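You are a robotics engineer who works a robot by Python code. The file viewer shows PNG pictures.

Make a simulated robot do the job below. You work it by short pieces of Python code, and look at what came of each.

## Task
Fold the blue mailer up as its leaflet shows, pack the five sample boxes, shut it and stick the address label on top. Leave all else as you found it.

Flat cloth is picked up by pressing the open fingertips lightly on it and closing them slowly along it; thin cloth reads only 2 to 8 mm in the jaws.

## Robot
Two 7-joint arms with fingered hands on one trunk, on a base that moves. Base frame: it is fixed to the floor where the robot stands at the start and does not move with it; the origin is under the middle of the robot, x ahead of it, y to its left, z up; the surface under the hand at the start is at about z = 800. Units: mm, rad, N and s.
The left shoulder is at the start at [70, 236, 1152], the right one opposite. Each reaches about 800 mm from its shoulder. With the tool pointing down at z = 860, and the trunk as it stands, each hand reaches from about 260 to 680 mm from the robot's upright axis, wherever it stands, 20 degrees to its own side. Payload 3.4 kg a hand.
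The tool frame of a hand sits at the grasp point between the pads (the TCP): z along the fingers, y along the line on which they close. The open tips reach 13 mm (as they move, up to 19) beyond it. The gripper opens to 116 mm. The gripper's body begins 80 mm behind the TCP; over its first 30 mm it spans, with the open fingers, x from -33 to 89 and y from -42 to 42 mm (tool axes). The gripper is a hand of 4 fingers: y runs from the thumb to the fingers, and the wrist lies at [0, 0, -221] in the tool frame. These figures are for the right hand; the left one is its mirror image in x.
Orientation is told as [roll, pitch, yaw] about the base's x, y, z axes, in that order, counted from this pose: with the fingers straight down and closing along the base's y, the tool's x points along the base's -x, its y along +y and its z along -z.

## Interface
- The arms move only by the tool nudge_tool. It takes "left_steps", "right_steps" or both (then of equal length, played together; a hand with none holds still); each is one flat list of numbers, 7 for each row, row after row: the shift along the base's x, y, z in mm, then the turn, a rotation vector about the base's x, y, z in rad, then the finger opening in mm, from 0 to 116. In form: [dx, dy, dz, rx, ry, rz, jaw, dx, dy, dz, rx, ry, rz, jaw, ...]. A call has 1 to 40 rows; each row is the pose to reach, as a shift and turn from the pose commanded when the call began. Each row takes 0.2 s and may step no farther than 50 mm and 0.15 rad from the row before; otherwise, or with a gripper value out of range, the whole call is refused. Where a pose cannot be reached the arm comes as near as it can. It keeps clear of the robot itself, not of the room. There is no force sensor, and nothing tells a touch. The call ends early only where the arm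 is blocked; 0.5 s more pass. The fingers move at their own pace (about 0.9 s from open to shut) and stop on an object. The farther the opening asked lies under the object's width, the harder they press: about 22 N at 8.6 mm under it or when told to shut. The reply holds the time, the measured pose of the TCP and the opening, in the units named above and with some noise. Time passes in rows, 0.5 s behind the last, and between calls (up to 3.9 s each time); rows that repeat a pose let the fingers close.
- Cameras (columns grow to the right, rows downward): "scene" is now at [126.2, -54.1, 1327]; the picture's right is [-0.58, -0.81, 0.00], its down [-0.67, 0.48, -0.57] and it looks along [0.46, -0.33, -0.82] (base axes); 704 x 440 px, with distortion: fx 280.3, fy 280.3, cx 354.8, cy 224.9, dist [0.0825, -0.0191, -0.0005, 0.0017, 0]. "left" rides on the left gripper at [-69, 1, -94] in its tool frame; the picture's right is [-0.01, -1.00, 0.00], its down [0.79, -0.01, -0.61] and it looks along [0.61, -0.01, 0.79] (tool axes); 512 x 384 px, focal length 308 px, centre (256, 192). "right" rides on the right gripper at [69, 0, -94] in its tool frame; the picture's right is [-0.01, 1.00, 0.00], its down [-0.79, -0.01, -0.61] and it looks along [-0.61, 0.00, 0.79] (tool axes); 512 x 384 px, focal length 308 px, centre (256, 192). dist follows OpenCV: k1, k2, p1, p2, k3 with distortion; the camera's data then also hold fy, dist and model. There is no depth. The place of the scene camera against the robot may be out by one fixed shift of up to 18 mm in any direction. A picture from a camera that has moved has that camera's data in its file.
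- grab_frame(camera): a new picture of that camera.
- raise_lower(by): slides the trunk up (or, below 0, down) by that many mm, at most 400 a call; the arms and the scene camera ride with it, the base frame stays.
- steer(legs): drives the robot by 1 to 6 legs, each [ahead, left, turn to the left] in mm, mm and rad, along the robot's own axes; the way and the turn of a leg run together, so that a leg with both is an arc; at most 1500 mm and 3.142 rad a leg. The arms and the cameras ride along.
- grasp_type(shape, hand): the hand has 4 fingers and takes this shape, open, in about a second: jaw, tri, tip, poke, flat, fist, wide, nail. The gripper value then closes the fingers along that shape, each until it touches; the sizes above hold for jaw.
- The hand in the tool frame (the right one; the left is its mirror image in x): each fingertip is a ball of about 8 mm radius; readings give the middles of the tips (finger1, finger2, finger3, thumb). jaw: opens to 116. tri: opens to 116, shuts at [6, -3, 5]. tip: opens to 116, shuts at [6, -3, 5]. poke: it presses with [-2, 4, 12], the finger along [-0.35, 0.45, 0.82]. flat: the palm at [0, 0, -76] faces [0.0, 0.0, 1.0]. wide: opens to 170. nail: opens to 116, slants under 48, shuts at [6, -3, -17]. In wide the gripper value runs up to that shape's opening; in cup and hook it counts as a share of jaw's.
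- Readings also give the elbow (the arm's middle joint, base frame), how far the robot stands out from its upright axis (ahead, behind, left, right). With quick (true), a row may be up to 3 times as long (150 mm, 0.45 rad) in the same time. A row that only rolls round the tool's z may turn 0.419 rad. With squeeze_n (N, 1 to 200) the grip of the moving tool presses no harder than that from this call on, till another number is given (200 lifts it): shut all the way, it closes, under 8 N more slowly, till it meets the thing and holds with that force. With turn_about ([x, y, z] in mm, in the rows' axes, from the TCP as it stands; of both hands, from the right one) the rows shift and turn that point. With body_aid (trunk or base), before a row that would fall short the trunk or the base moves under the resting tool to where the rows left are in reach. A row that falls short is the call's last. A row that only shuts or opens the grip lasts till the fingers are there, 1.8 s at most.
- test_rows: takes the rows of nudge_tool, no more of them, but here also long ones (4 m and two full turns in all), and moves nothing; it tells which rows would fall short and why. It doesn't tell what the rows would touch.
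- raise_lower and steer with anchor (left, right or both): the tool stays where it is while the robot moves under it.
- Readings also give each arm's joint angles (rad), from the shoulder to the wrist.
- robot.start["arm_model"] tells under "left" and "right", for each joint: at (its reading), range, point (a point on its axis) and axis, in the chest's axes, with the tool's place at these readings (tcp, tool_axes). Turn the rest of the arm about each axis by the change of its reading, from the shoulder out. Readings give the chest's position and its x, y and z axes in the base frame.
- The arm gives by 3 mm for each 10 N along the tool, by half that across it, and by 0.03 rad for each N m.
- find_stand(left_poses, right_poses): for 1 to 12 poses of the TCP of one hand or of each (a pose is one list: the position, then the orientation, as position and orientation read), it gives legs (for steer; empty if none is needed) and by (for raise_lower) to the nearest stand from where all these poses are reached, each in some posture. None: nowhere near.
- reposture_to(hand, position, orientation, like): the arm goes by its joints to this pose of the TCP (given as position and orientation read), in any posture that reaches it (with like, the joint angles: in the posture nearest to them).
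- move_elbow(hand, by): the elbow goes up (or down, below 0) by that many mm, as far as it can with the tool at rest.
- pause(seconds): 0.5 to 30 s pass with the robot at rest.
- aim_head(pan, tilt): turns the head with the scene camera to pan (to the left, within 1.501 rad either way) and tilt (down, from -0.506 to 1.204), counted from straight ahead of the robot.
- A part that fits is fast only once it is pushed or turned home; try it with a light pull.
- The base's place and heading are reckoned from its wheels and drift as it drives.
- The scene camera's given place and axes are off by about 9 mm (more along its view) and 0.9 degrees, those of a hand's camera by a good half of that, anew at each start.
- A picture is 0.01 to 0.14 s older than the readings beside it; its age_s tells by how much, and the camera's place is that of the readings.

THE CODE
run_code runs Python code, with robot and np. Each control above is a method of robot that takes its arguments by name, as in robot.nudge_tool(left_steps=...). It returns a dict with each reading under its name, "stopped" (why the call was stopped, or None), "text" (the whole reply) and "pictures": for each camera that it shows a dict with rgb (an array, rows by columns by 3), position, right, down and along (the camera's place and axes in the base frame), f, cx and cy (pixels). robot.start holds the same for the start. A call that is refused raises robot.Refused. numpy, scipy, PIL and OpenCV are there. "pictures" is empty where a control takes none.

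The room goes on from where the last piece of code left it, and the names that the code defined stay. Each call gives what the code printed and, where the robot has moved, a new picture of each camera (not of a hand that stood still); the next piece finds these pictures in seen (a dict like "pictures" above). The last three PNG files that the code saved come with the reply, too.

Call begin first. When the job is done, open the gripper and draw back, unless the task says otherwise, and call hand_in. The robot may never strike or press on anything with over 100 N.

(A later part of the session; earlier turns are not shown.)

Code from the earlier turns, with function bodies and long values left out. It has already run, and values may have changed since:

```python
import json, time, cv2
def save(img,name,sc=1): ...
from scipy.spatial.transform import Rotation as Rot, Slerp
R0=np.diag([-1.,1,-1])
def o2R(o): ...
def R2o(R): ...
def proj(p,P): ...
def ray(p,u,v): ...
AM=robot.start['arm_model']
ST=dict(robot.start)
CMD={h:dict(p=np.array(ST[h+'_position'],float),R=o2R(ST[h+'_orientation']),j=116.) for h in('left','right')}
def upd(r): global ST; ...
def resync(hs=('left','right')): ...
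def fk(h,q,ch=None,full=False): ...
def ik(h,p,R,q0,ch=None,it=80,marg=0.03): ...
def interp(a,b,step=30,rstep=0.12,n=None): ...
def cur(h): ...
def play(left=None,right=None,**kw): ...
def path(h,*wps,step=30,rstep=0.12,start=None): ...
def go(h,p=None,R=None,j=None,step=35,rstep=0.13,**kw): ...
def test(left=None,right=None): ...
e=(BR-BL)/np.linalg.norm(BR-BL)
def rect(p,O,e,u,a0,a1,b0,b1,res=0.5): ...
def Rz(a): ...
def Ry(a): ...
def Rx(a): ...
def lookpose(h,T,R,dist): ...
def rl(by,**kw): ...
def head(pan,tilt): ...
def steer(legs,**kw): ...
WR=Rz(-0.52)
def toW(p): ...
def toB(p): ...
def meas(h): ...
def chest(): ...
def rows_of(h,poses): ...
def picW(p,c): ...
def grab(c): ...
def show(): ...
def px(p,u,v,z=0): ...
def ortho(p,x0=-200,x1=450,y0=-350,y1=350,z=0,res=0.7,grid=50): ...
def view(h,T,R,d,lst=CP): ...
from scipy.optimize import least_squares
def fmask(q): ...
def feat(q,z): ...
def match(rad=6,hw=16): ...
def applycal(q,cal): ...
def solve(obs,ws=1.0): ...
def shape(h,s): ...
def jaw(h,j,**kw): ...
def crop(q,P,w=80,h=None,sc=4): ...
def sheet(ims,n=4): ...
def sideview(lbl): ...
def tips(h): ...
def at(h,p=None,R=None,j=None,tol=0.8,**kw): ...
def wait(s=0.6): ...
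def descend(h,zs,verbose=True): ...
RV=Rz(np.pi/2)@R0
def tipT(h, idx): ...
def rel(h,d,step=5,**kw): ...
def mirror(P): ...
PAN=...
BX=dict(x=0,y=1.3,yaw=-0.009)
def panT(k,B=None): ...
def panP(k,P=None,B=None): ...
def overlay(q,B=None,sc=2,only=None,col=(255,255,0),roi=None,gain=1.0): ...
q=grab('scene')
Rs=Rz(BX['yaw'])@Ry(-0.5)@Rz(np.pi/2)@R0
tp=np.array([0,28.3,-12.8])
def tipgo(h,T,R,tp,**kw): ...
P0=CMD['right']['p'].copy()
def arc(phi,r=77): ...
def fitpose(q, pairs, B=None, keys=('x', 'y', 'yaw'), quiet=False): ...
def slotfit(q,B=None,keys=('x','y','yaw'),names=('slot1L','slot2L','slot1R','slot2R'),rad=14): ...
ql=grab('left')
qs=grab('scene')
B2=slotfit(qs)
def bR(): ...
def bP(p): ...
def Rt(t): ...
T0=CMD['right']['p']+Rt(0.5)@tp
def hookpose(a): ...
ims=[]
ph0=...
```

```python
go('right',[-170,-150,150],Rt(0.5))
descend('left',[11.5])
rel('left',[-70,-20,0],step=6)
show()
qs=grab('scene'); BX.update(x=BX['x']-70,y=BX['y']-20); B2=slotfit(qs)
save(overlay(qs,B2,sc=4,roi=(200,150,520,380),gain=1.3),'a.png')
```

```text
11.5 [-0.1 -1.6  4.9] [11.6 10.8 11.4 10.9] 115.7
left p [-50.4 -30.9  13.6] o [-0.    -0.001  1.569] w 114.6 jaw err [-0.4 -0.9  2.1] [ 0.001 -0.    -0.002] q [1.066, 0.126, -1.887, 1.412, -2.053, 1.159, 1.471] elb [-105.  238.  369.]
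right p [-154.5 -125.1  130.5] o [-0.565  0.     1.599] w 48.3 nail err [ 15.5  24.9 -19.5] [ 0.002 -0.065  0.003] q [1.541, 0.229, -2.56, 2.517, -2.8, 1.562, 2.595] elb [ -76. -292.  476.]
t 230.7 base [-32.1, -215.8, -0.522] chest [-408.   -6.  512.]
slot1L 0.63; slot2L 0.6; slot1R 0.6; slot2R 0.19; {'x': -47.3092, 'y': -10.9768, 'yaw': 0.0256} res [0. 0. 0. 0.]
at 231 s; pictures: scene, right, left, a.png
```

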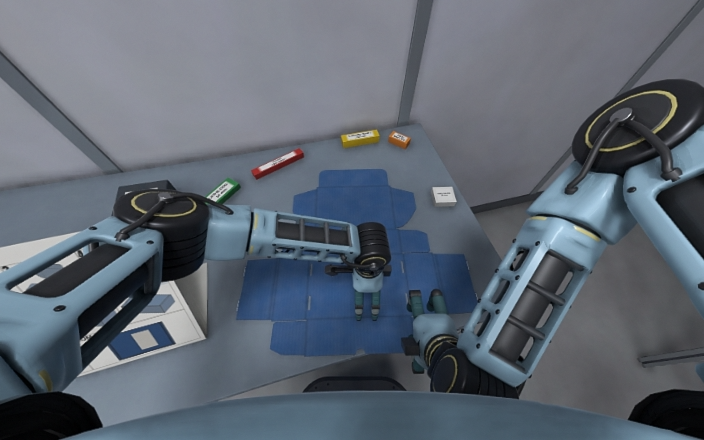

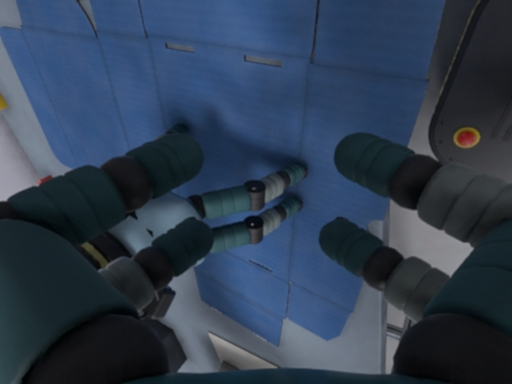

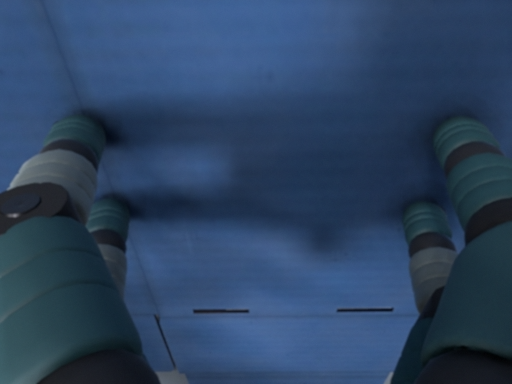

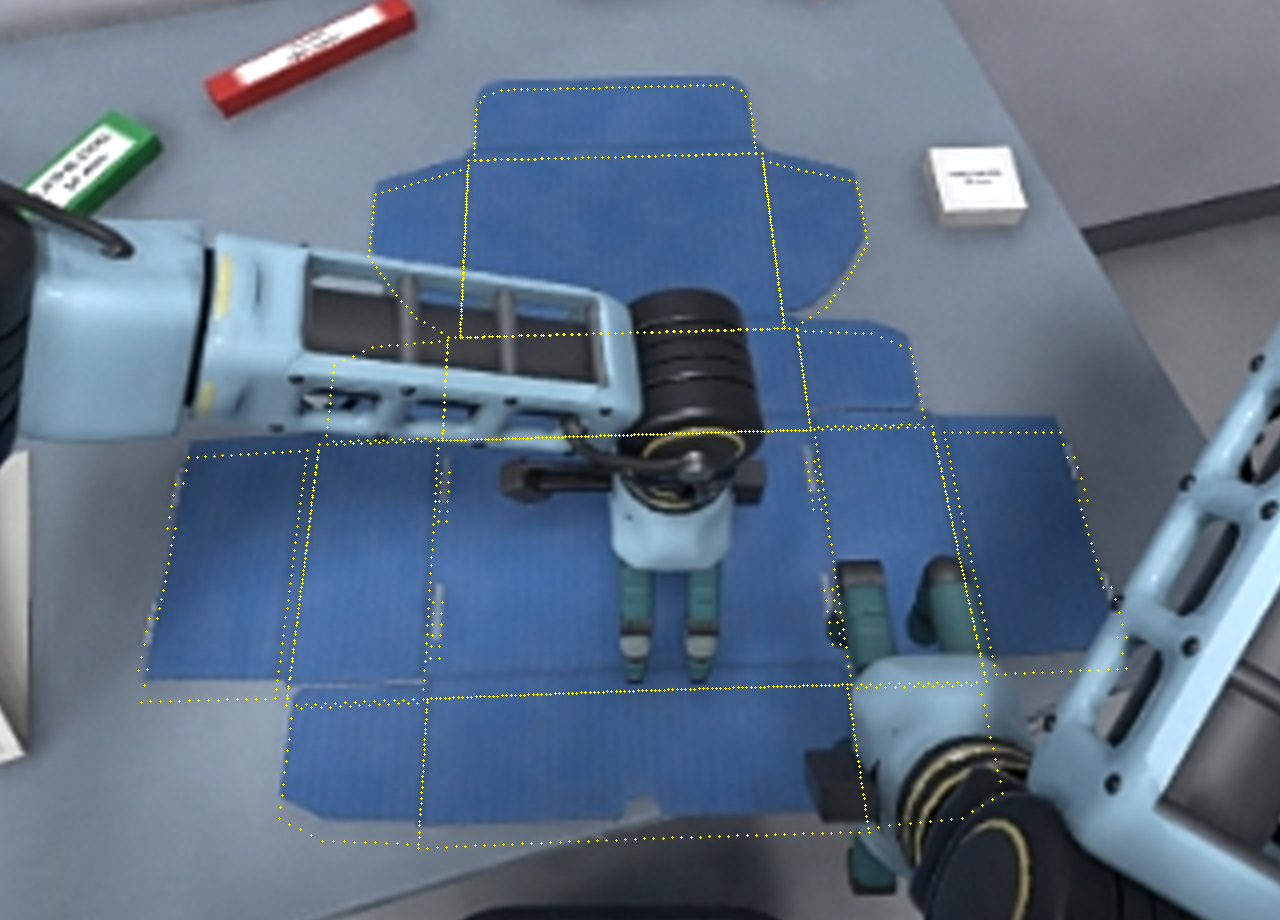

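```python
def play(left=None,right=None,tol=9,**kw):
    P={h:list(v) for h,v in(('left',left),('right',right)) if v}
    n=max(len(v) for v in P.values())
    for v in P.values(): v+= [v[-1]]*(n-len(v))
    i=0
    while i<n:
        k=min(40,n-i)
        for h,v in P.items():
            for m in range(k):
                if np.linalg.norm(Rot.from_matrix(v[i+m][1]@CMD[h]['R'].T).as_rotvec())>2.6: k=min(k,m); break
        a={h+'_steps':rows_of(h,v[i:i+k]) for h,v in P.items()}
        r=upd(robot.nudge_tool(**a,**kw))
        for h,v in P.items():
            CMD[h].update(p=v[i+k-1][0].copy(),R=v[i+k-1][1].copy(),j=v[i+k-1][2])
        extra=[l for l in r['text'].split('\n') if not l.startswith(('time','left_','right_','trunk travel','robot x','stands out','chest ','head pan'))]
        if extra: print('NOTE',extra)
        bad=[h for h in P if np.linalg.norm(meas(h)[0]-CMD[h]['p'])>tol or np.linalg.norm(Rot.from_matrix(meas(h)[1]@CMD[h]['R'].T).as_rotvec())>0.08]
        if r['stopped'] or bad:
            print('STOPPED:',r['stopped'],[(h,np.round(meas(h)[0]-CMD[h]['p'],1)) for h in P]); resync(list(P))
            raise RuntimeError('move fell short')
        i+=k
    return True
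resync(['right'])
rel('left',[0,0,60],step=20)
steer([[-80,0,0]])
go('left',[-20,130,130]); wait()
qs=grab('scene'); BX.update(x=-34,y=-11); B2=slotfit(qs); show()
save(overlay(qs,B2,sc=4,roi=(200,120,520,350),gain=1.3),'a.png')
```

```text
NOTE ["left joints allow a turn about the tool's z of: [4.538, -1.92]"]
NOTE ["left joints allow a turn about the tool's z of: [4.014, -1.92]"]
slot1L 0.93; slot2L 0.95; slot1R 0.94; slot2R 0.94; {'x': -35.3351, 'y': -10.2867, 'yaw': 0.0257} res [-0.1  0.3 -0.1 -0.2  0.1  0.3  0.1 -0.2]
left p [-19.9 129.7 130.8] o [0.    0.001 1.569] w 116.3 jaw err [ 0.1 -0.3  0.8] [-0.004  0.    -0.   ] q [1.332, 0.611, -1.745, 1.611, -1.791, 1.271, 1.051] elb [-188.  365.  452.]
right p [-235.4 -124.3  129.4] o [-0.564  0.002  1.6  ] w 48.3 nail err [0.2 0.7 0. ] [0. 0. 0.] q [1.539, 0.229, -2.562, 2.515, -2.801, 1.562, 2.595] elb [-154. -286.  480.]
t 237.0 base [-98.3, -175.5, -0.518] chest [-490.   -4.  512.]
at 237 s; pictures: scene, right, left, a.png
```

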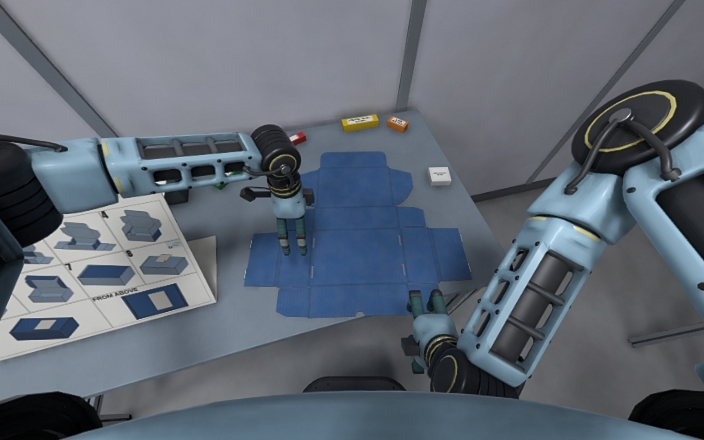

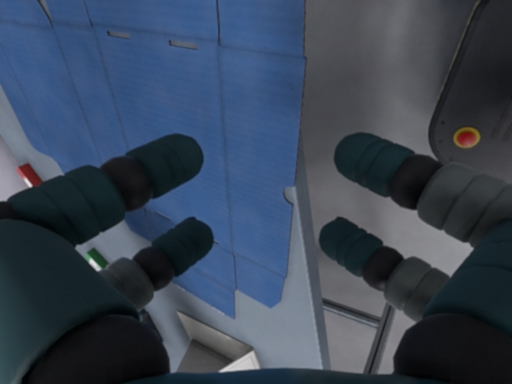

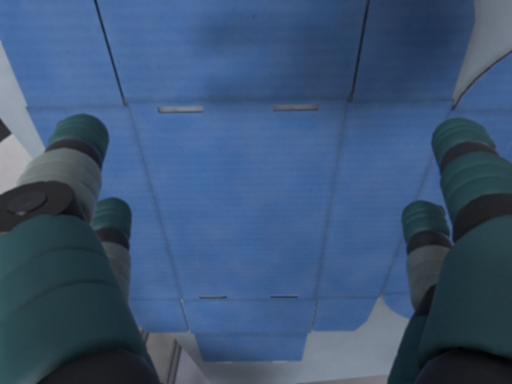

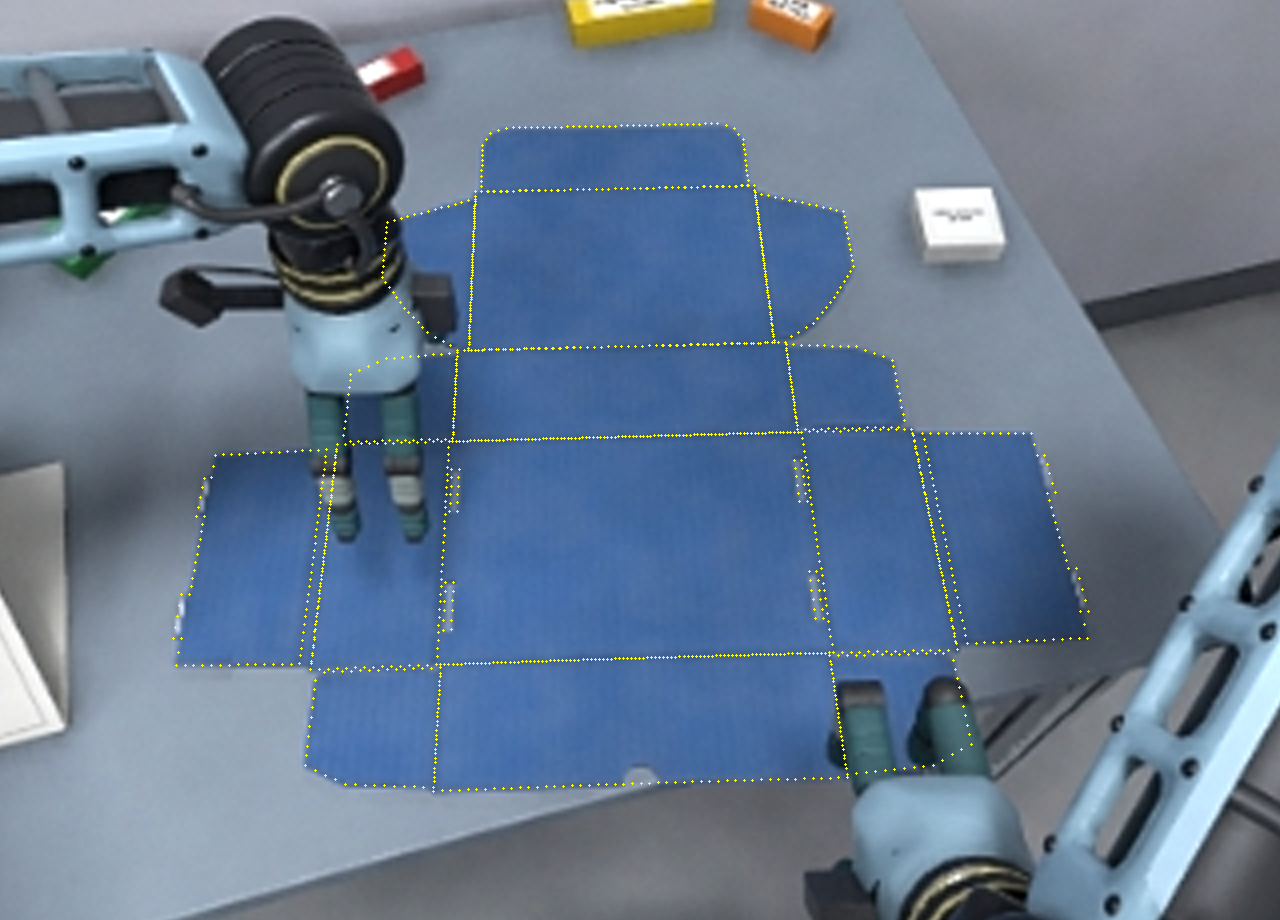

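```python
BX.update(B2)
E0,E1=px(qs,245,349.5),px(qs,477,289.5); print(E0,E1,[round(np.interp(y,[E1[1],E0[1]],[E1[0],E0[0]]),1) for y in(-140,-120,-100,-80)])
import builtins
_oldprint=print
def print(*a,**k):
    if a and a[0]=='NOTE':
        l=[s for s in a[1] if 'joints allow' not in s]
        if l: _oldprint('NOTE',l)
    else: _oldprint(*a,**k)
at('left',[-5,30,24],RV,90); descend('left',[15,11])
go('right',np.array([-215,-112,30])-Rt(0.8)@tp,Rt(0.8))
tipgo('right',[-212,-112,-11],Rt(0.8),tp)
tipgo('right',[-186,-112,-11],Rt(0.8),tp,step=6)
print(tips('right')); show()
```

```text
[-263.066  241.304    0.   ] [-130.5   -306.739    0.   ] [np.float64(-170.8), np.float64(-175.7), np.float64(-180.5), np.float64(-185.3)]
15 [ 0.7 -0.1  0.2] [ 9.4 11.1 10.  10.4] 90.1
11 [ 0.1 -0.2  3.8] [ 9.9  9.9 10.8  9.9] 89.4
NOTE ['right hand out of reach, approached as far as the arm can: row 1 (row 1: joint 3, 5 at its end (1 is at the shoulder); short by 12.0 mm and 0.035 rad)']
STOPPED: None [('right', array([-39.4,  -8.4,  70.4]))]
Traceback (most recent call last):
  File "code30", line 12, in <module>
    go('right',np.array([-215,-112,30])-Rt(0.8)@tp,Rt(0.8))
    ~~^^^^^^^^^^^^^^^^^^^^^^^^^^^^^^^^^^^^^^^^^^^^^^^^^^^^^
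  File "code4", line 94, in go
    return play(**{h:path(h,(p,R,j),step=step,rstep=rstep)},**kw)
  File "code29", line 21, in play
    raise RuntimeError('move fell short')
RuntimeError: move fell short
at 242 s; pictures: scene, right, left
```

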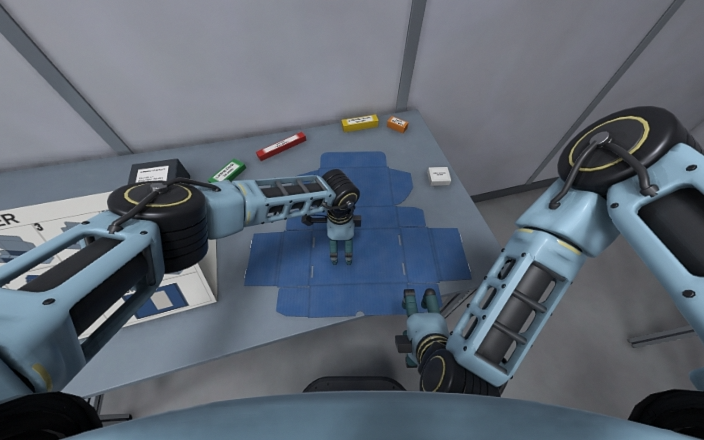

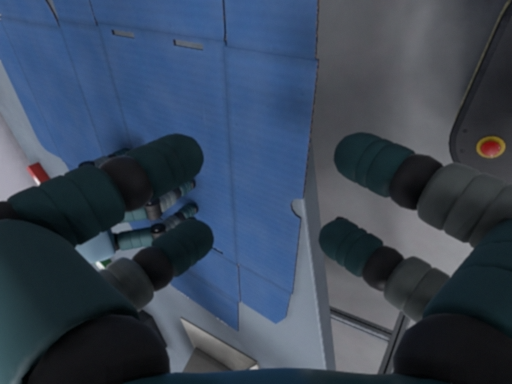

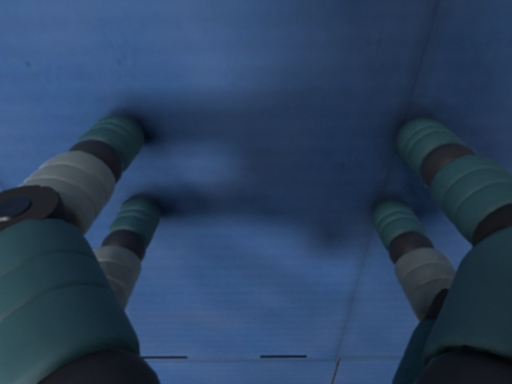

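```python
rng=np.random.default_rng(0)
def margin(h,q):
    lim=np.array(AM[h]['range']); return np.minimum(q-lim[:,0],lim[:,1]-q)
def sols(h,p,R,n=40,ch=None):
    lim=np.array(AM[h]['range']); out=[]
    for _ in range(n):
        q,e=ik(h,np.array(p,float),R,rng.uniform(lim[:,0],lim[:,1]),ch,it=50)
        if e<2e-3 and not any(np.abs(q-o).max()<0.25 for o in out): out.append(q)
    return out
def prsols(h,p,R,n=40,ch=None):
    S=sols(h,p,R,n,ch)
    for q in sorted(S,key=lambda q:-margin(h,q).min()):
        pts=fk(h,q,ch,True)[2]; print(np.round(q,2),'m',round(margin(h,q).min(),2),'elbow',np.round(pts[3]),'wrist',np.round(pts[5]))
    return S
for t,T in[(0.8,[-200,-112,-11]),(0.55,[-200,-112,-11]),(0.0,[-100,-112,55])]:
    print(t); prsols('right',np.array(T)-Rt(t)@tp,Rt(t))
show()
```

```text
0.8
Traceback (most recent call last):
  File "code31", line 17, in <module>
    print(t); prsols('right',np.array(T)-Rt(t)@tp,Rt(t))
              ~~~~~~^^^^^^^^^^^^^^^^^^^^^^^^^^^^^^^^^^^^
  File "code31", line 14, in prsols
    pts=fk(h,q,ch,True)[2]; print(np.round(q,2),'m',round(margin(h,q).min(),2),'elbow',np.round(pts[3]),'wrist',np.round(pts[5]))
                            ~~~~~^^^^^^^^^^^^^^^^^^^^^^^^^^^^^^^^^^^^^^^^^^^^^^^^^^^^^^^^^^^^^^^^^^^^^^^^^^^^^^^^^^^^^^^^^^^^^^^^
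  File "code30", line 7, in print
    if a and a[0]=='NOTE':
             ^^^^^^^^^^^^
ValueError: The truth value of an array with more than one element is ambiguous. Use a.any() or a.all()
at 242 s; pictures: none, as the robot has not moved
```

```python
def print(*a,**k):
    if a and isinstance(a[0],str) and a[0]=='NOTE':
        l=[s for s in a[1] if 'joints allow' not in s]
        if l: builtins.print('NOTE',l)
    else: builtins.print(*a,**k)
for t,T in[(0.8,[-200,-112,-11]),(0.55,[-200,-112,-11]),(0.0,[-100,-112,55])]:
    print(t); prsols('right',np.array(T)-Rt(t)@tp,Rt(t))
show()
```

```text
0.8
[-0.26  0.55 -0.99  1.87 -0.76 -0.98 -1.73] m 0.64 elbow [-470. -360.  270.] wrist [-330. -115.  155.]
[ 0.13  0.67 -1.44  1.87 -0.63 -1.18 -1.46] m 0.64 elbow [-388. -386.  283.] wrist [-330. -115.  155.]
[-0.65  0.13 -0.48  1.87  2.3   0.61  0.92] m 0.5 elbow [-567. -261.  279.] wrist [-330. -115.  155.]
[-0.27  0.54 -0.97  1.87  2.37  0.97  1.4 ] m 0.49 elbow [-473. -358.  270.] wrist [-330. -115.  155.]
[ 0.08  0.66 -1.38  1.87  2.5   1.16  1.65] m 0.37 elbow [-398. -384.  281.] wrist [-330. -115.  155.]
[ 0.85  0.49 -2.26  1.87 -0.28 -1.44 -0.94] m 0.31 elbow [-246. -348.  333.] wrist [-330. -115.  155.]
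[ 0.37  0.67 -1.7   1.87  2.6   1.27  1.83] m 0.26 elbow [-343. -386.  295.] wrist [-330. -115.  155.]
[ 1.06  0.28 -2.52  1.87 -0.09 -1.48 -0.68] m 0.04 elbow [-201. -299.  362.] wrist [-330. -115.  155.]
[ 0.79  0.53 -2.19  1.87  2.82  1.42  2.15] m 0.04 elbow [-259. -357.  327.] wrist [-330. -115.  155.]
[-0.81 -0.37 -0.15  1.87  2.72  0.29  0.01] m 0.03 elbow [-587. -134.  317.] wrist [-330. -115.  155.]
0.55
[-0.33  0.41 -0.75  1.92 -0.39 -1.04 -2.19] m 0.59 elbow [-486. -329.  261.] wrist [-285. -114.  182.]
[ 0.66  0.66 -1.86  1.92 -0.08 -1.24 -1.34] m 0.59 elbow [-287. -384.  323.] wrist [-285. -114.  182.]
[ 0.41  0.69 -1.59  1.92 -0.16 -1.22 -1.53] m 0.59 elbow [-332. -390.  302.] wrist [-285. -114.  182.]
[ 0.98  0.52 -2.23  1.92  0.05 -1.24 -1.04] m 0.33 elbow [-226. -354.  360.] wrist [-285. -114.  182.]
[-0.63 -0.1  -0.33  1.92 -0.46 -0.81 -2.8 ] m 0.2 elbow [-561. -201.  277.] wrist [-285. -114.  182.]
[-0.61 -0.03 -0.37  1.92  2.68  0.84  0.42] m 0.18 elbow [-557. -218.  273.] wrist [-285. -114.  182.]
[ 1.19  0.33 -2.48  1.92  0.16 -1.22 -0.79] m 0.08 elbow [-186. -309.  393.] wrist [-285. -114.  182.]
0.0
[ 1.09  0.54 -1.75  1.57 -2.02  1.17  1.14] m 0.82 elbow [-204. -354.  393.] wrist [ -72. -111.  264.]
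[ 0.81  0.53 -1.38  1.57 -2.22  1.36  1.02] m 0.64 elbow [-239. -353.  344.] wrist [ -72. -111.  264.]
[ 0.44  0.38 -0.88  1.57  0.57 -1.59 -2.37] m 0.42 elbow [-295. -318.  282.] wrist [ -72. -111.  264.]
[ 1.39  0.43 -2.15  1.57 -1.77  0.92  1.24] m 0.41 elbow [-171. -330.  451.] wrist [ -72. -111.  264.]
[ 0.45  0.39 -0.9   1.57 -2.55  1.58  0.79] m 0.31 elbow [-292. -321.  285.] wrist [ -72. -111.  264.]
[ 0.29  0.23 -0.65  1.57 -2.78  1.67  0.61] m 0.08 elbow [-323. -283.  260.] wrist [ -72. -111.  264.]
[ 1.64  0.2  -2.53  1.57 -1.46  0.63  1.25] m 0.03 elbow [-151. -276.  508.] wrist [ -72. -111.  264.]
[ 0.08 -0.32 -0.1   1.57  2.83  1.68  0.07] m 0.03 elbow [-374. -149.  257.] wrist [ -72. -111.  264.]
left p [-4.8 29.7 14.8] o [0.    0.001 1.569] w 90.0 jaw err [ 0.2 -0.3  3.8] [-0.001  0.    -0.002] q [1.098, 0.119, -1.778, 0.972, -1.847, 1.101, 0.97] elb [-179.  234.  379.]
right p [-225.5 -119.7  111.8] o [-0.615  0.009  1.596] w 48.3 nail err [0. 0. 0.] [0. 0. 0.] q [1.452, 0.225, -2.562, 2.419, -2.864, 1.593, 2.569] elb [-158. -285.  455.]
t 241.9 base [-98.3, -175.5, -0.518] chest [-490.   -3.  512.]
at 242 s; pictures: none, as the robot has not moved
```

```python
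def repost(h,p,R,like):
    r=upd(robot.reposture_to(hand=h,position=[float(v) for v in toB(p)],orientation=[float(v) for v in R2o(WR@R)],like=[float(v) for v in like]))
    if r['stopped']: print('STOPPED',r['stopped'])
    resync([h])
go('right',[-140,-230,200],Rt(0.1))
q,e=ik('right',np.array([-140,-250,200.]),Rt(0.2),[0.8,0.8,-1.6,2.0,0.6,-1.3,-1.9]); print(q,e)
repost('right',[-140,-250,200],Rt(0.2),q); show()
rel('left',[0,0,12],step=12); jaw('left',116); at('left',[-20,-10,22]); descend('left',[14,11])
rel('left',[-35,-10,0],step=3)
qs=grab('scene'); BX.update(x=BX['x']-25,y=BX['y']-7); B2=slotfit(qs)
save(overlay(qs,B2,sc=4,roi=(200,120,520,350),gain=1.3),'a.png')
```

```text
NOTE ['right hand out of reach, approached as far as the arm can: row 2 (row 2: joint 3, 4 at its end (1 is at the shoulder); short by 27.0 mm and 0.087 rad)']
STOPPED: None [('right', array([-64.7,  84. , -67.6]))]
Traceback (most recent call last):
  File "code33", line 6, in <module>
    go('right',[-140,-230,200],Rt(0.1))
    ~~^^^^^^^^^^^^^^^^^^^^^^^^^^^^^^^^^
  File "code4", line 94, in go
    return play(**{h:path(h,(p,R,j),step=step,rstep=rstep)},**kw)
  File "code29", line 21, in play
    raise RuntimeError('move fell short')
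RuntimeError: move fell short
at 243 s; pictures: scene, right
```

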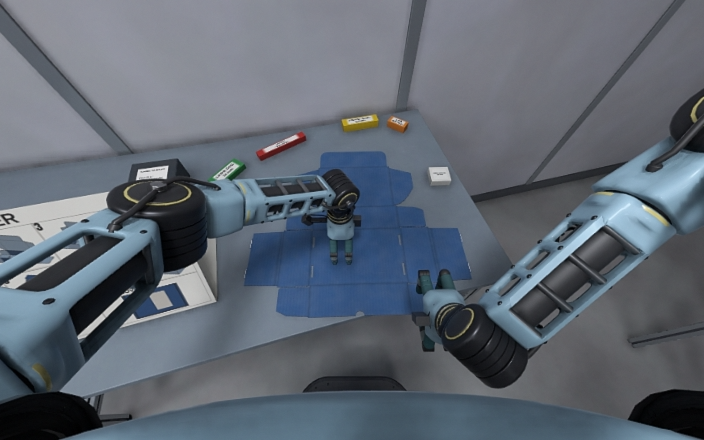

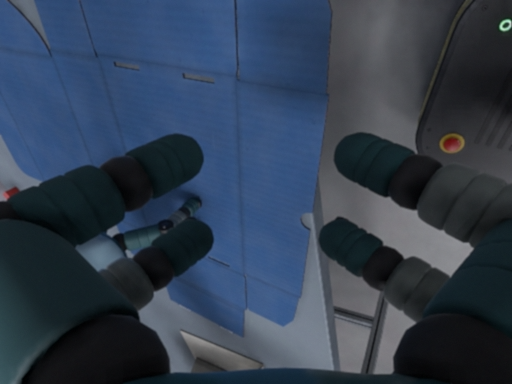

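```python
pa=path('right',([-130,-160,135],Rt(0.1)),([-70,-230,230],Rt(0.1)))
print(test(right=pa)[:200])
play(right=pa); show()
q,e=ik('right',np.array([-90,-250,230.]),Rt(0.2),[0.8,0.8,-1.6,2.0,0.6,-1.3,-1.9]); print(q,e)
repost('right',[-90,-250,230],Rt(0.2),q); show()
```

```text
every row is in reach
right fingertips at the last pose, as now bent (base frame): [[120.0, -582.0, 1039.0], [139.0, -549.0, 1040.0], [189.0, -576.0, 1045.0], [171.0, -609.0, 1045.0]]
left p [-5.3 30.1 15.7] o [0.001 0.001 1.569] w 90.4 jaw err [-0.3  0.1  4.7] [-0.001  0.001 -0.002] q [1.11, 0.115, -1.801, 0.972, -1.822, 1.093, 0.97] elb [-178.  237.  384.]
right p [ -69.5 -228.4  228.8] o [-0.098 -0.004  1.594] w 48.3 nail err [ 0.5  1.6 -1.2] [ 0.004  0.002 -0.002] q [1.878, 1.031, -2.119, 2.107, -1.667, 1.194, 1.04] elb [-266. -463.  545.]
t 245.2 base [-98.3, -175.5, -0.518] chest [-490.   -5.  512.]
[ 1.099  1.254 -1.306  2.272  1.175 -1.411 -2.147] 1.3020928265005846e-05
left p [-4.5 29.  16.6] o [0.003 0.002 1.567] w 81.9 jaw err [ 0.5 -1.   5.6] [-0.002  0.003 -0.004] q [1.108, 0.113, -1.799, 0.969, -1.822, 1.094, 0.97] elb [-179.  235.  386.]
right p [ -89.9 -249.8  228.6] o [-0.198 -0.004  1.597] w 48.3 nail err [0. 0. 0.] [0. 0. 0.] q [1.068, 1.253, -1.272, 2.278, 1.171, -1.419, -2.147] elb [-325. -491.  466.]
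t 249.5 base [-98.3, -175.6, -0.518] chest [-491.   -6.  512.]
at 249 s; pictures: scene, right, left
```

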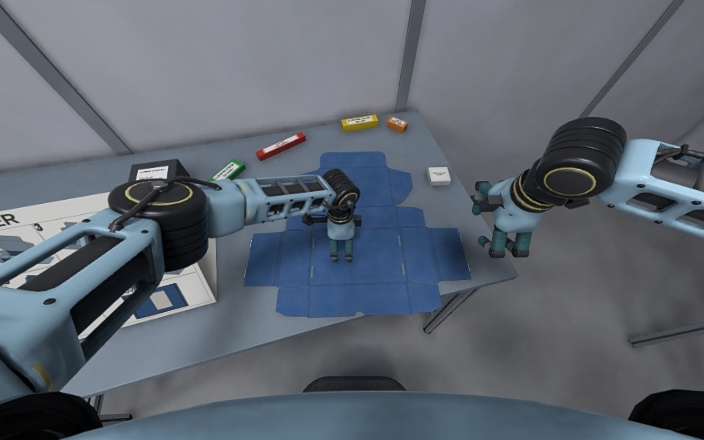

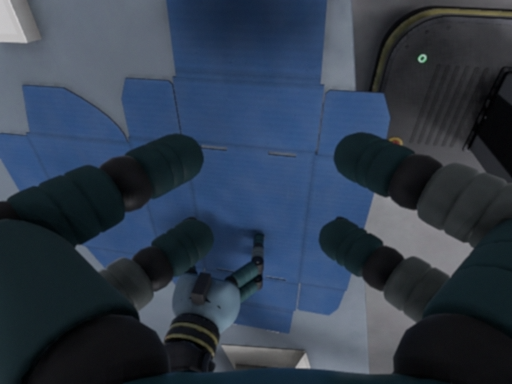

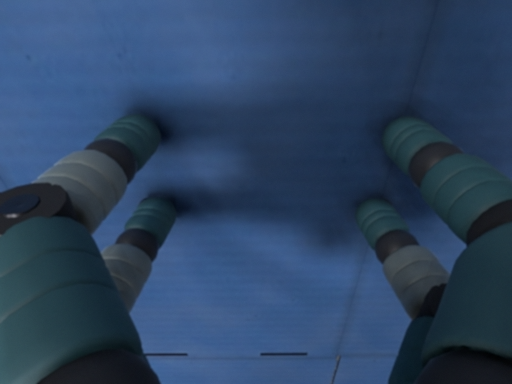

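```python
rel('left',[0,0,14],step=14); jaw('left',116); at('left',[-25,-10,22]); descend('left',[14,11.5])
rel('left',[-35,-10,0],step=3)
qs=grab('scene'); BX.update(x=BX['x']-25,y=BX['y']-7); B2=slotfit(qs); show()
```

```text
14 [0.1 0.7 1.2] [11.3 10.4 10.4  9.8] 116.0
11.5 [ 0.7 -0.5  2.1] [10.4  9.2  9.5  9.6] 114.3
slot1L 0.94; slot2L 0.95; slot1R 0.94; slot2R 0.96; {'x': -52.2583, 'y': -15.0799, 'yaw': 0.0268} res [-0.2  0.2 -0.2 -0.2  0.2  0.1  0.2 -0.1]
left p [-59.9 -19.8  15. ] o [-0.001  0.     1.57 ] w 115.8 jaw err [0.1 0.2 3.5] [-0.    -0.001 -0.001] q [1.094, 0.068, -1.845, 1.129, -1.911, 1.115, 1.21] elb [-183.  223.  377.]
right p [ -89.2 -251.   230. ] o [-0.198 -0.004  1.597] w 48.3 nail err [ 0.7 -1.2  1.4] [0. 0. 0.] q [1.07, 1.255, -1.271, 2.281, 1.173, -1.421, -2.147] elb [-322. -488.  467.]
t 258.2 base [-98.3, -175.5, -0.518] chest [-490.   -4.  511.]
at 258 s; pictures: scene, left
```

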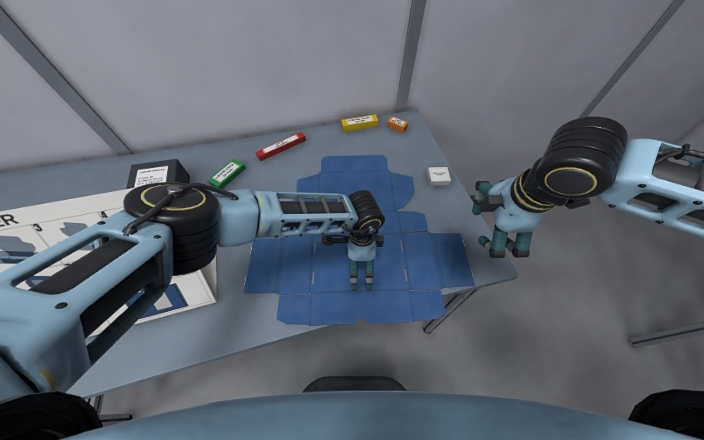

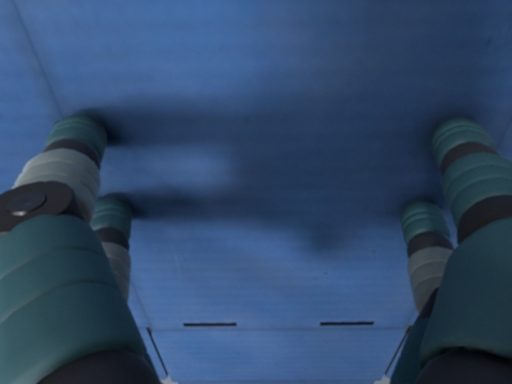

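```python
BX.update(B2)
rel('left',[0,0,14],step=14); jaw('left',30); at('left',[-5,30,26]); descend('left',[18,14.5])
pa=path('right',(np.array([-215,-140,90])-Rt(0.6)@tp,Rt(0.6)),(np.array([-230,-108,20])-Rt(0.8)@tp,Rt(0.8)))
t=test(right=pa); print(t[:200]); assert t.startswith('every')
play(right=pa)
tipgo('right',[-226,-108,-11],Rt(0.8),tp,step=12)
tipgo('right',[-196,-108,-11],Rt(0.8),tp,step=6)
print(tips('right')); show()
```

```text
18 [ 1.  -1.4 -1.6] [12.5 12.  12.4 12.2] 31.1
14.5 [ 1.5 -0.5  2.4] [12.9 12.4 13.  12.8] 31.4
every row is in reach
right fingertips at the last pose, as now bent (base frame): [[66.0, -410.0, 821.0], [84.0, -377.0, 822.0], [120.0, -396.0, 863.0], [102.0, -429.0, 863.0]]
[[-197.083 -126.558   -9.858]
 [-196.922  -88.642   -8.714]
 [-157.302  -87.242   31.547]
 [-156.274 -125.428   31.626]]
left p [-5.  29.  16.5] o [-0.003 -0.002  1.569] w 30.9 jaw err [ 0. -1.  2.] [ 0.002 -0.003 -0.002] q [1.108, 0.11, -1.798, 0.969, -1.831, 1.098, 0.976] elb [-178.  235.  384.]
right p [-167.2 -107.1    1.5] o [-0.802  0.002  1.594] w 48.3 nail err [-0.1  0.1  1.1] [-0.002 -0.002 -0.004] q [0.464, 0.634, -1.798, 1.862, -0.485, -1.325, -1.265] elb [-323. -380.  298.]
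t 271.0 base [-98.3, -175.5, -0.518] chest [-491.   -5.  510.]
at 271 s; pictures: scene, right, left
```

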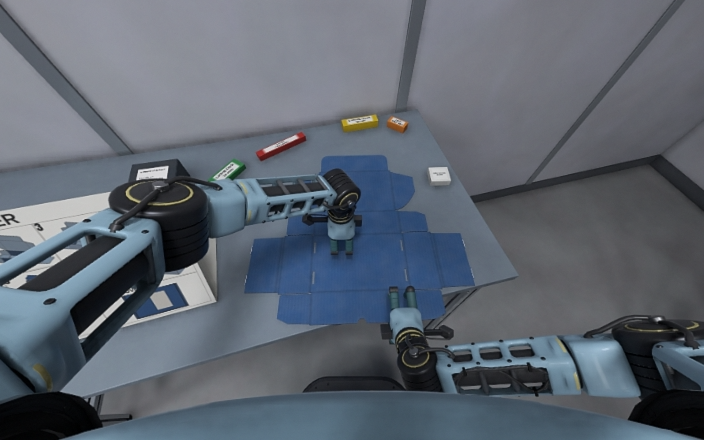

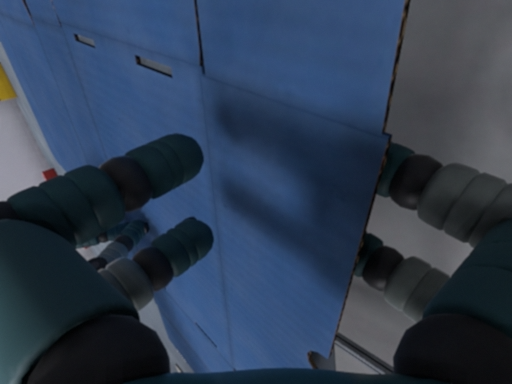

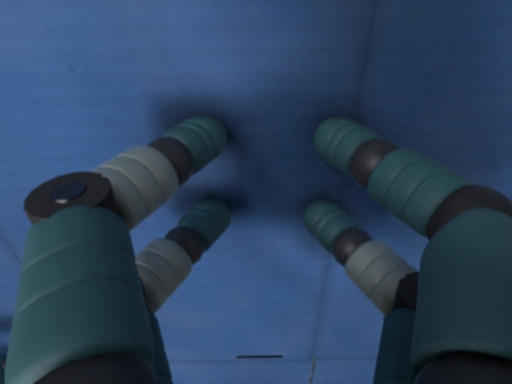

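```python
def fpose(ph,r=62,y=-93):
    t=np.interp(ph,[0,95,140],[0.8,0.25,0.0]); R=Rt(t)
    return (panP('front',[(-82-r,y,-9.5)],dict(BX,front=ph))[0]-R@tp,R,48)
play(right=[fpose(a) for a in np.arange(0,46,4)])
q1=grab('right')
play(right=[fpose(a) for a in np.arange(47,96,4)])
show(); q2=grab('right'); s2=grab('scene')
play(right=[fpose(a) for a in np.arange(90,29,-6)])
q3=grab('right'); s3=grab('scene')
save(sheet([overlay(q1,dict(BX,front=44),sc=1,gain=1.6,only=['front','base']),overlay(q2,dict(BX,front=95),sc=1,gain=1.6,only=['front','base']),overlay(q3,dict(BX,front=60),sc=1,gain=1.6,only=['front','base'])],3),'a.png')
save(np.hstack([overlay(s2,dict(BX,front=95),sc=3,roi=(230,150,490,350),gain=1.3),overlay(s3,dict(BX,front=60),sc=3,roi=(230,150,490,350),gain=1.3)]),'b.png')
```

```text
left p [-1.5 28.5 19.5] o [ 0.004 -0.001  1.57 ] w 29.4 jaw err [ 3.5 -1.5  5. ] [ 0.001  0.004 -0.001] q [1.11, 0.108, -1.789, 0.956, -1.82, 1.103, 0.962] elb [-178.  233.  384.]
right p [-106.5 -110.8   59.3] o [-0.254  0.005  1.6  ] w 48.1 nail err [-1.3 -1.3  0.6] [-0.005 -0.004  0.002] q [0.773, 0.679, -1.51, 1.939, 0.574, -1.332, -1.806] elb [-261. -390.  348.]
t 277.2 base [-98.3, -175.5, -0.518] chest [-490.   -6.  512.]
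at 280 s; pictures: scene, right, a.png, b.png
```

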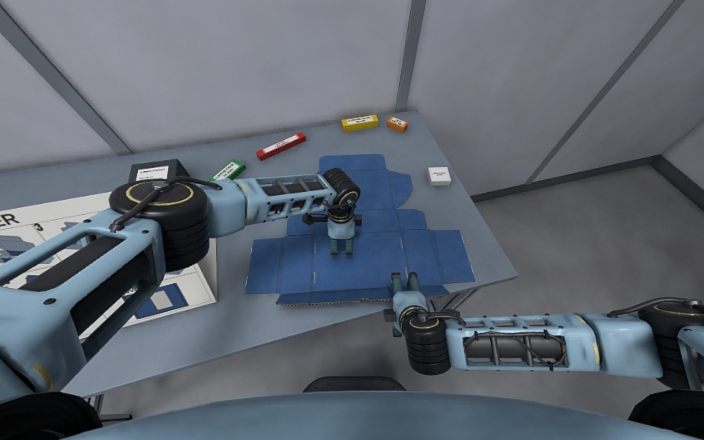

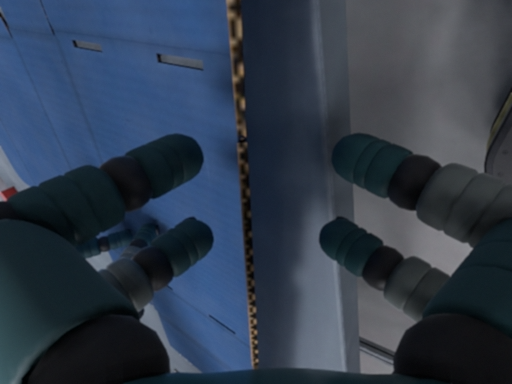

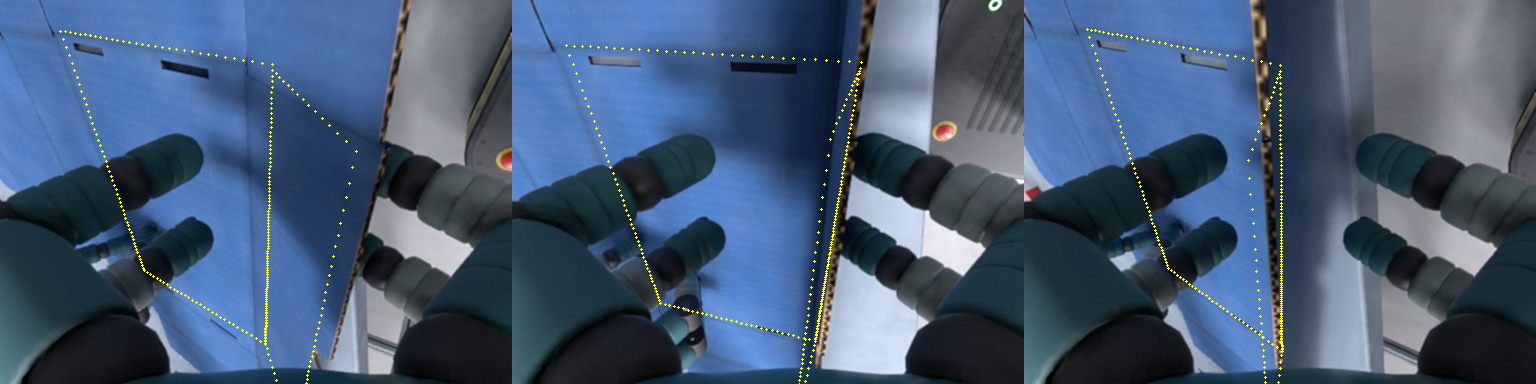

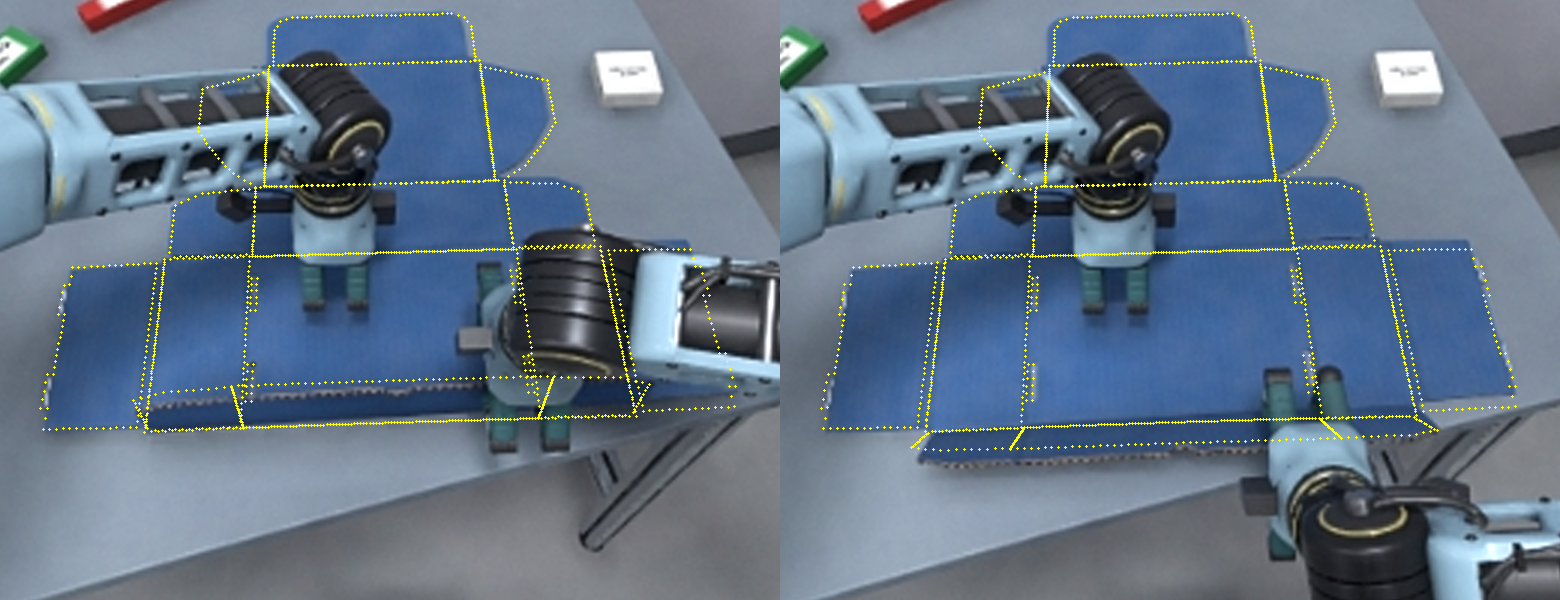

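```python
def fit(items,keys,B=None,quiet=False):
    # items: (picture, panel, a, b or None, (u,v)); pixel lies on point a or on line a-b
    B=dict(B or BX)
    def res(v):
        b_=dict(B,**dict(zip(keys,v))); out=[]
        for q,k,a,b,uv in items:
            uv=np.array(uv,float)
            if b is None: out+=list(proj(q,panP(k,[a],b_))[0]-uv)
            else:
                A,Bp=panP(k,[a,b],b_); n=np.cross(A-q['position'],Bp-q['position']); n/=np.linalg.norm(n)
                out.append(q['f']*(n@ray(q,*uv)))
        return np.array(out)
    s=least_squares(res,[B.get(k,0) for k in keys],x_scale='jac')
    B.update({k:round(float(v),4) for k,v in zip(keys,s.x)})
    if not quiet: print({k:B[k] for k in keys},'res',np.round(s.fun,1))
    return B
B3=slotfit(s3)
FE=((-159,-123),(-159,123))
B3=fit([(q3,'front',*FE,(234,5)),(q3,'front',*FE,(255,360))],['front'],dict(B3,front=50))
B3=fit([(s3,'front',*FE,((1020-780)/3+230,463/3+150)),(s3,'front',*FE,((1250-780)/3+230,454/3+150))],['front'],B3)
fit([(q2,'front',*FE,(355,5)),(q2,'front',*FE,(307,360)),(q2,'base',(42.5,-120),None,(103,61)),(q2,'base',(-42.5,-120),None,(252,67))],['front','pitch','z'],dict(B3,front=90))
BX.update(B3)
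```

```text
slot1L 0.94; slot2L 0.95; slot1R 0.93; slot2R 0.79; {'x': -48.52, 'y': -16.264, 'yaw': 0.0506} res [-0.1  0.2 -0.3 -0.1  0.3  0.3  0.  -0.4]
{'front': 52.7032} res [ 0.2 -0.5]
{'front': 49.3343} res [ 0.7 -0.7]
{'front': 85.8834, 'pitch': 0.3911, 'z': 5.4402} res [ 0.3 -0.7 -0.5 -1.3 -1.3 -1.4]
at 280 s; pictures: none, as the robot has not moved
```

```python
rel('left',[0,0,25],step=14)
go('left',bP([12,65,45]),bR()@R0,30); at('left',bP([12,65,24])); descend('left',[16,11.5])
play(right=path('right',fpose(30,y=-45),step=15))
play(right=[fpose(a,y=-45) for a in np.arange(34,129,4)])
show(); q2=grab('right'); s2=grab('scene')
play(right=[fpose(a,y=-45) for a in np.arange(120,59,-6)])
q3=grab('right'); s3=grab('scene')
B3=slotfit(s3)
save(sheet([overlay(q2,dict(B3,front=125),sc=1,gain=1.6,only=['front','base']),overlay(q3,dict(B3,front=90),sc=1,gain=1.6,only=['front','base'])],2),'a.png',1.4)
save(np.hstack([overlay(s2,dict(B3,front=125),sc=3,roi=(230,150,490,350),gain=1.3),overlay(s3,dict(B3,front=90),sc=3,roi=(230,150,490,350),gain=1.3)]),'b.png')
```

```text
16 [0.2 1.3 0.2] [12.1 11.1 12.8 11.9] 31.6
11.5 [0.2 0.9 4.4] [11.9 10.8 12.4 11.6] 31.9
left p [-39.4  49.8  16.5] o [-0.002 -0.003  0.052] w 31.7 jaw err [0.4 0.5 5. ] [-0.002 -0.003  0.001] q [1.175, 0.246, -1.92, 1.237, -1.833, 1.038, -0.386] elb [-176.  272.  400.]
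right p [-72.4 -61.7  48. ] o [-0.08   0.     1.626] w 48.0 nail err [-2.1  0.7  1.3] [ 0.    -0.002  0.005] q [0.799, 0.415, -1.396, 1.573, 0.798, -1.382, -2.037] elb [-233. -326.  334.]
t 293.8 base [-98.3, -175.5, -0.518] chest [-492.   -5.  513.]
slot1L 0.41; slot2L 0.93; slot1R 0.94; slot2R 0.3; {'x': -45.3595, 'y': -17.6693, 'yaw': 0.0735} res [-0.2  0.1  0.2 -0.1]
at 297 s; pictures: scene, right, left, a.png, b.png
```

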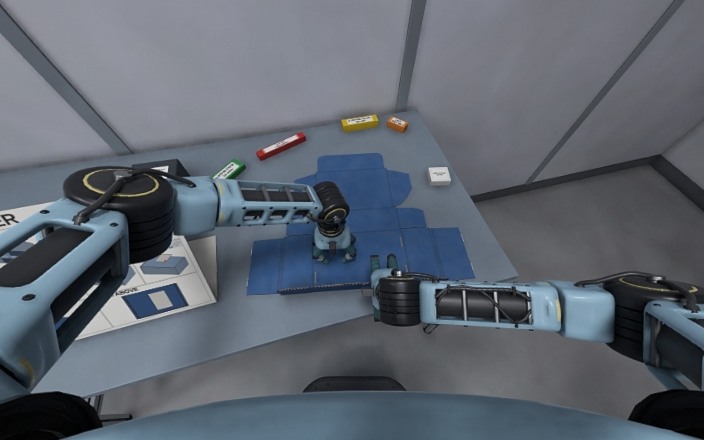

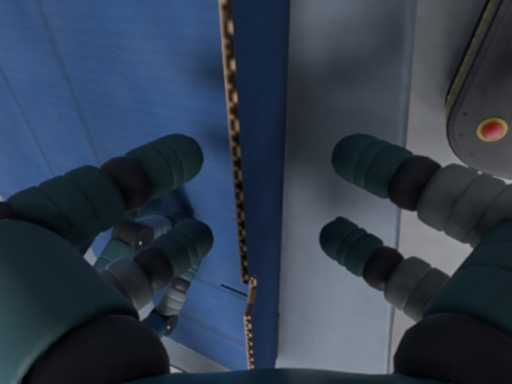

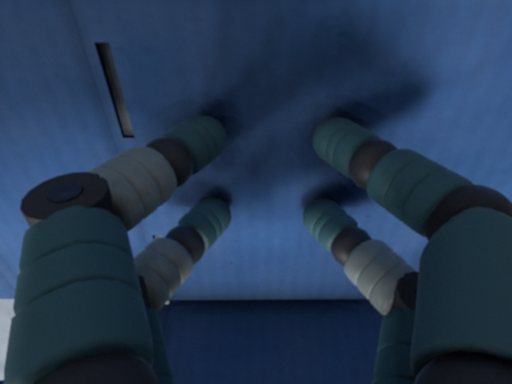

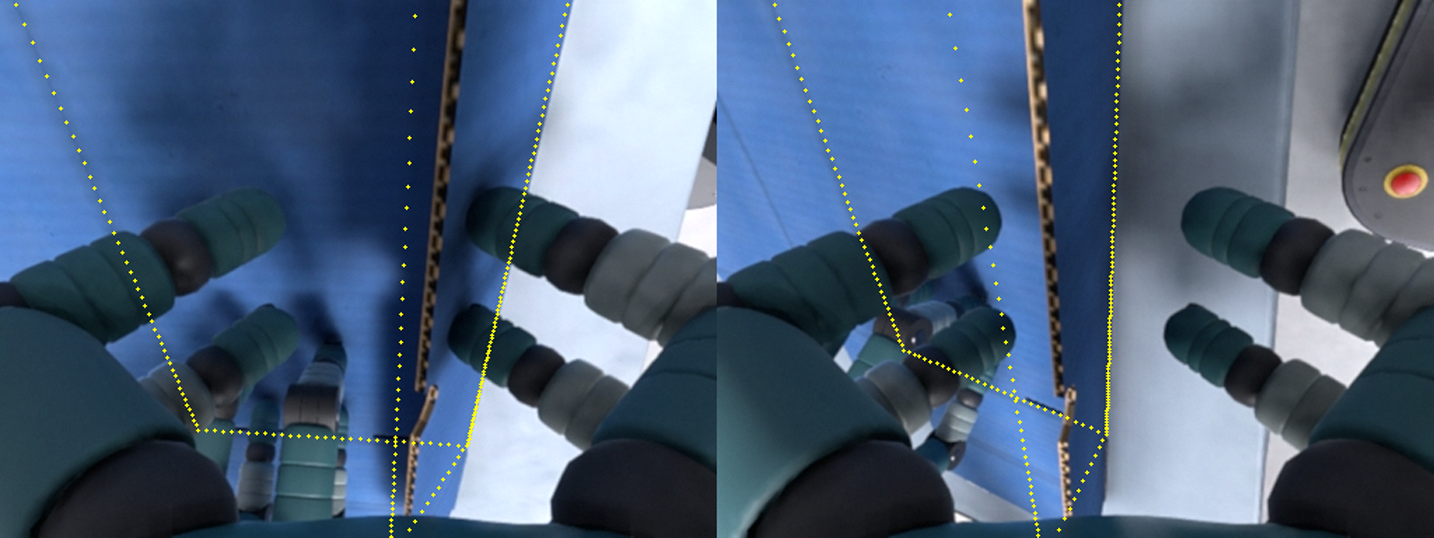

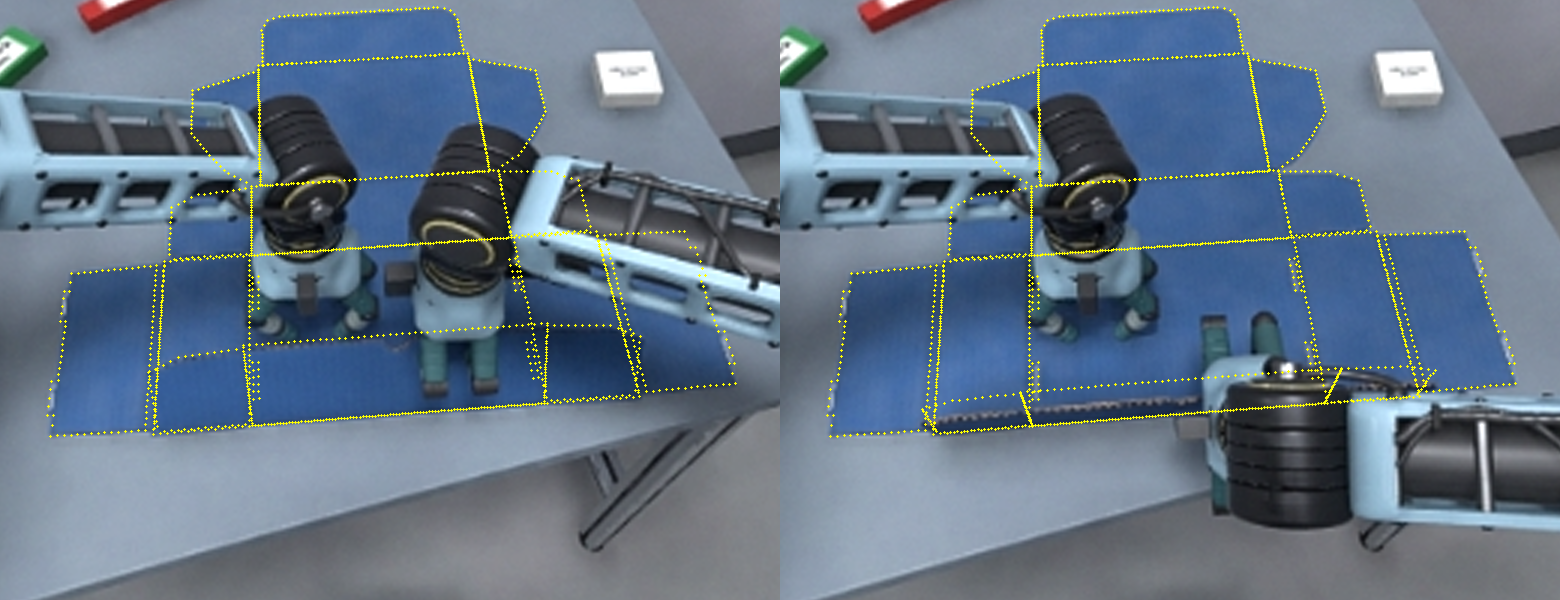

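```python
fit([(q2,'front',*FE,(327,5)),(q2,'front',*FE,(292,360))],['front'],dict(B3,front=120))
B3=fit([(q3,'front',*FE,(226,5)),(q3,'front',*FE,(251,360))],['front'],dict(B3,front=80))
BX.update(B3)
```

```text
{'front': 119.412} res [-0.1  0.3]
{'front': 78.5525} res [ 0.  -0.1]
at 297 s; pictures: none, as the robot has not moved
```

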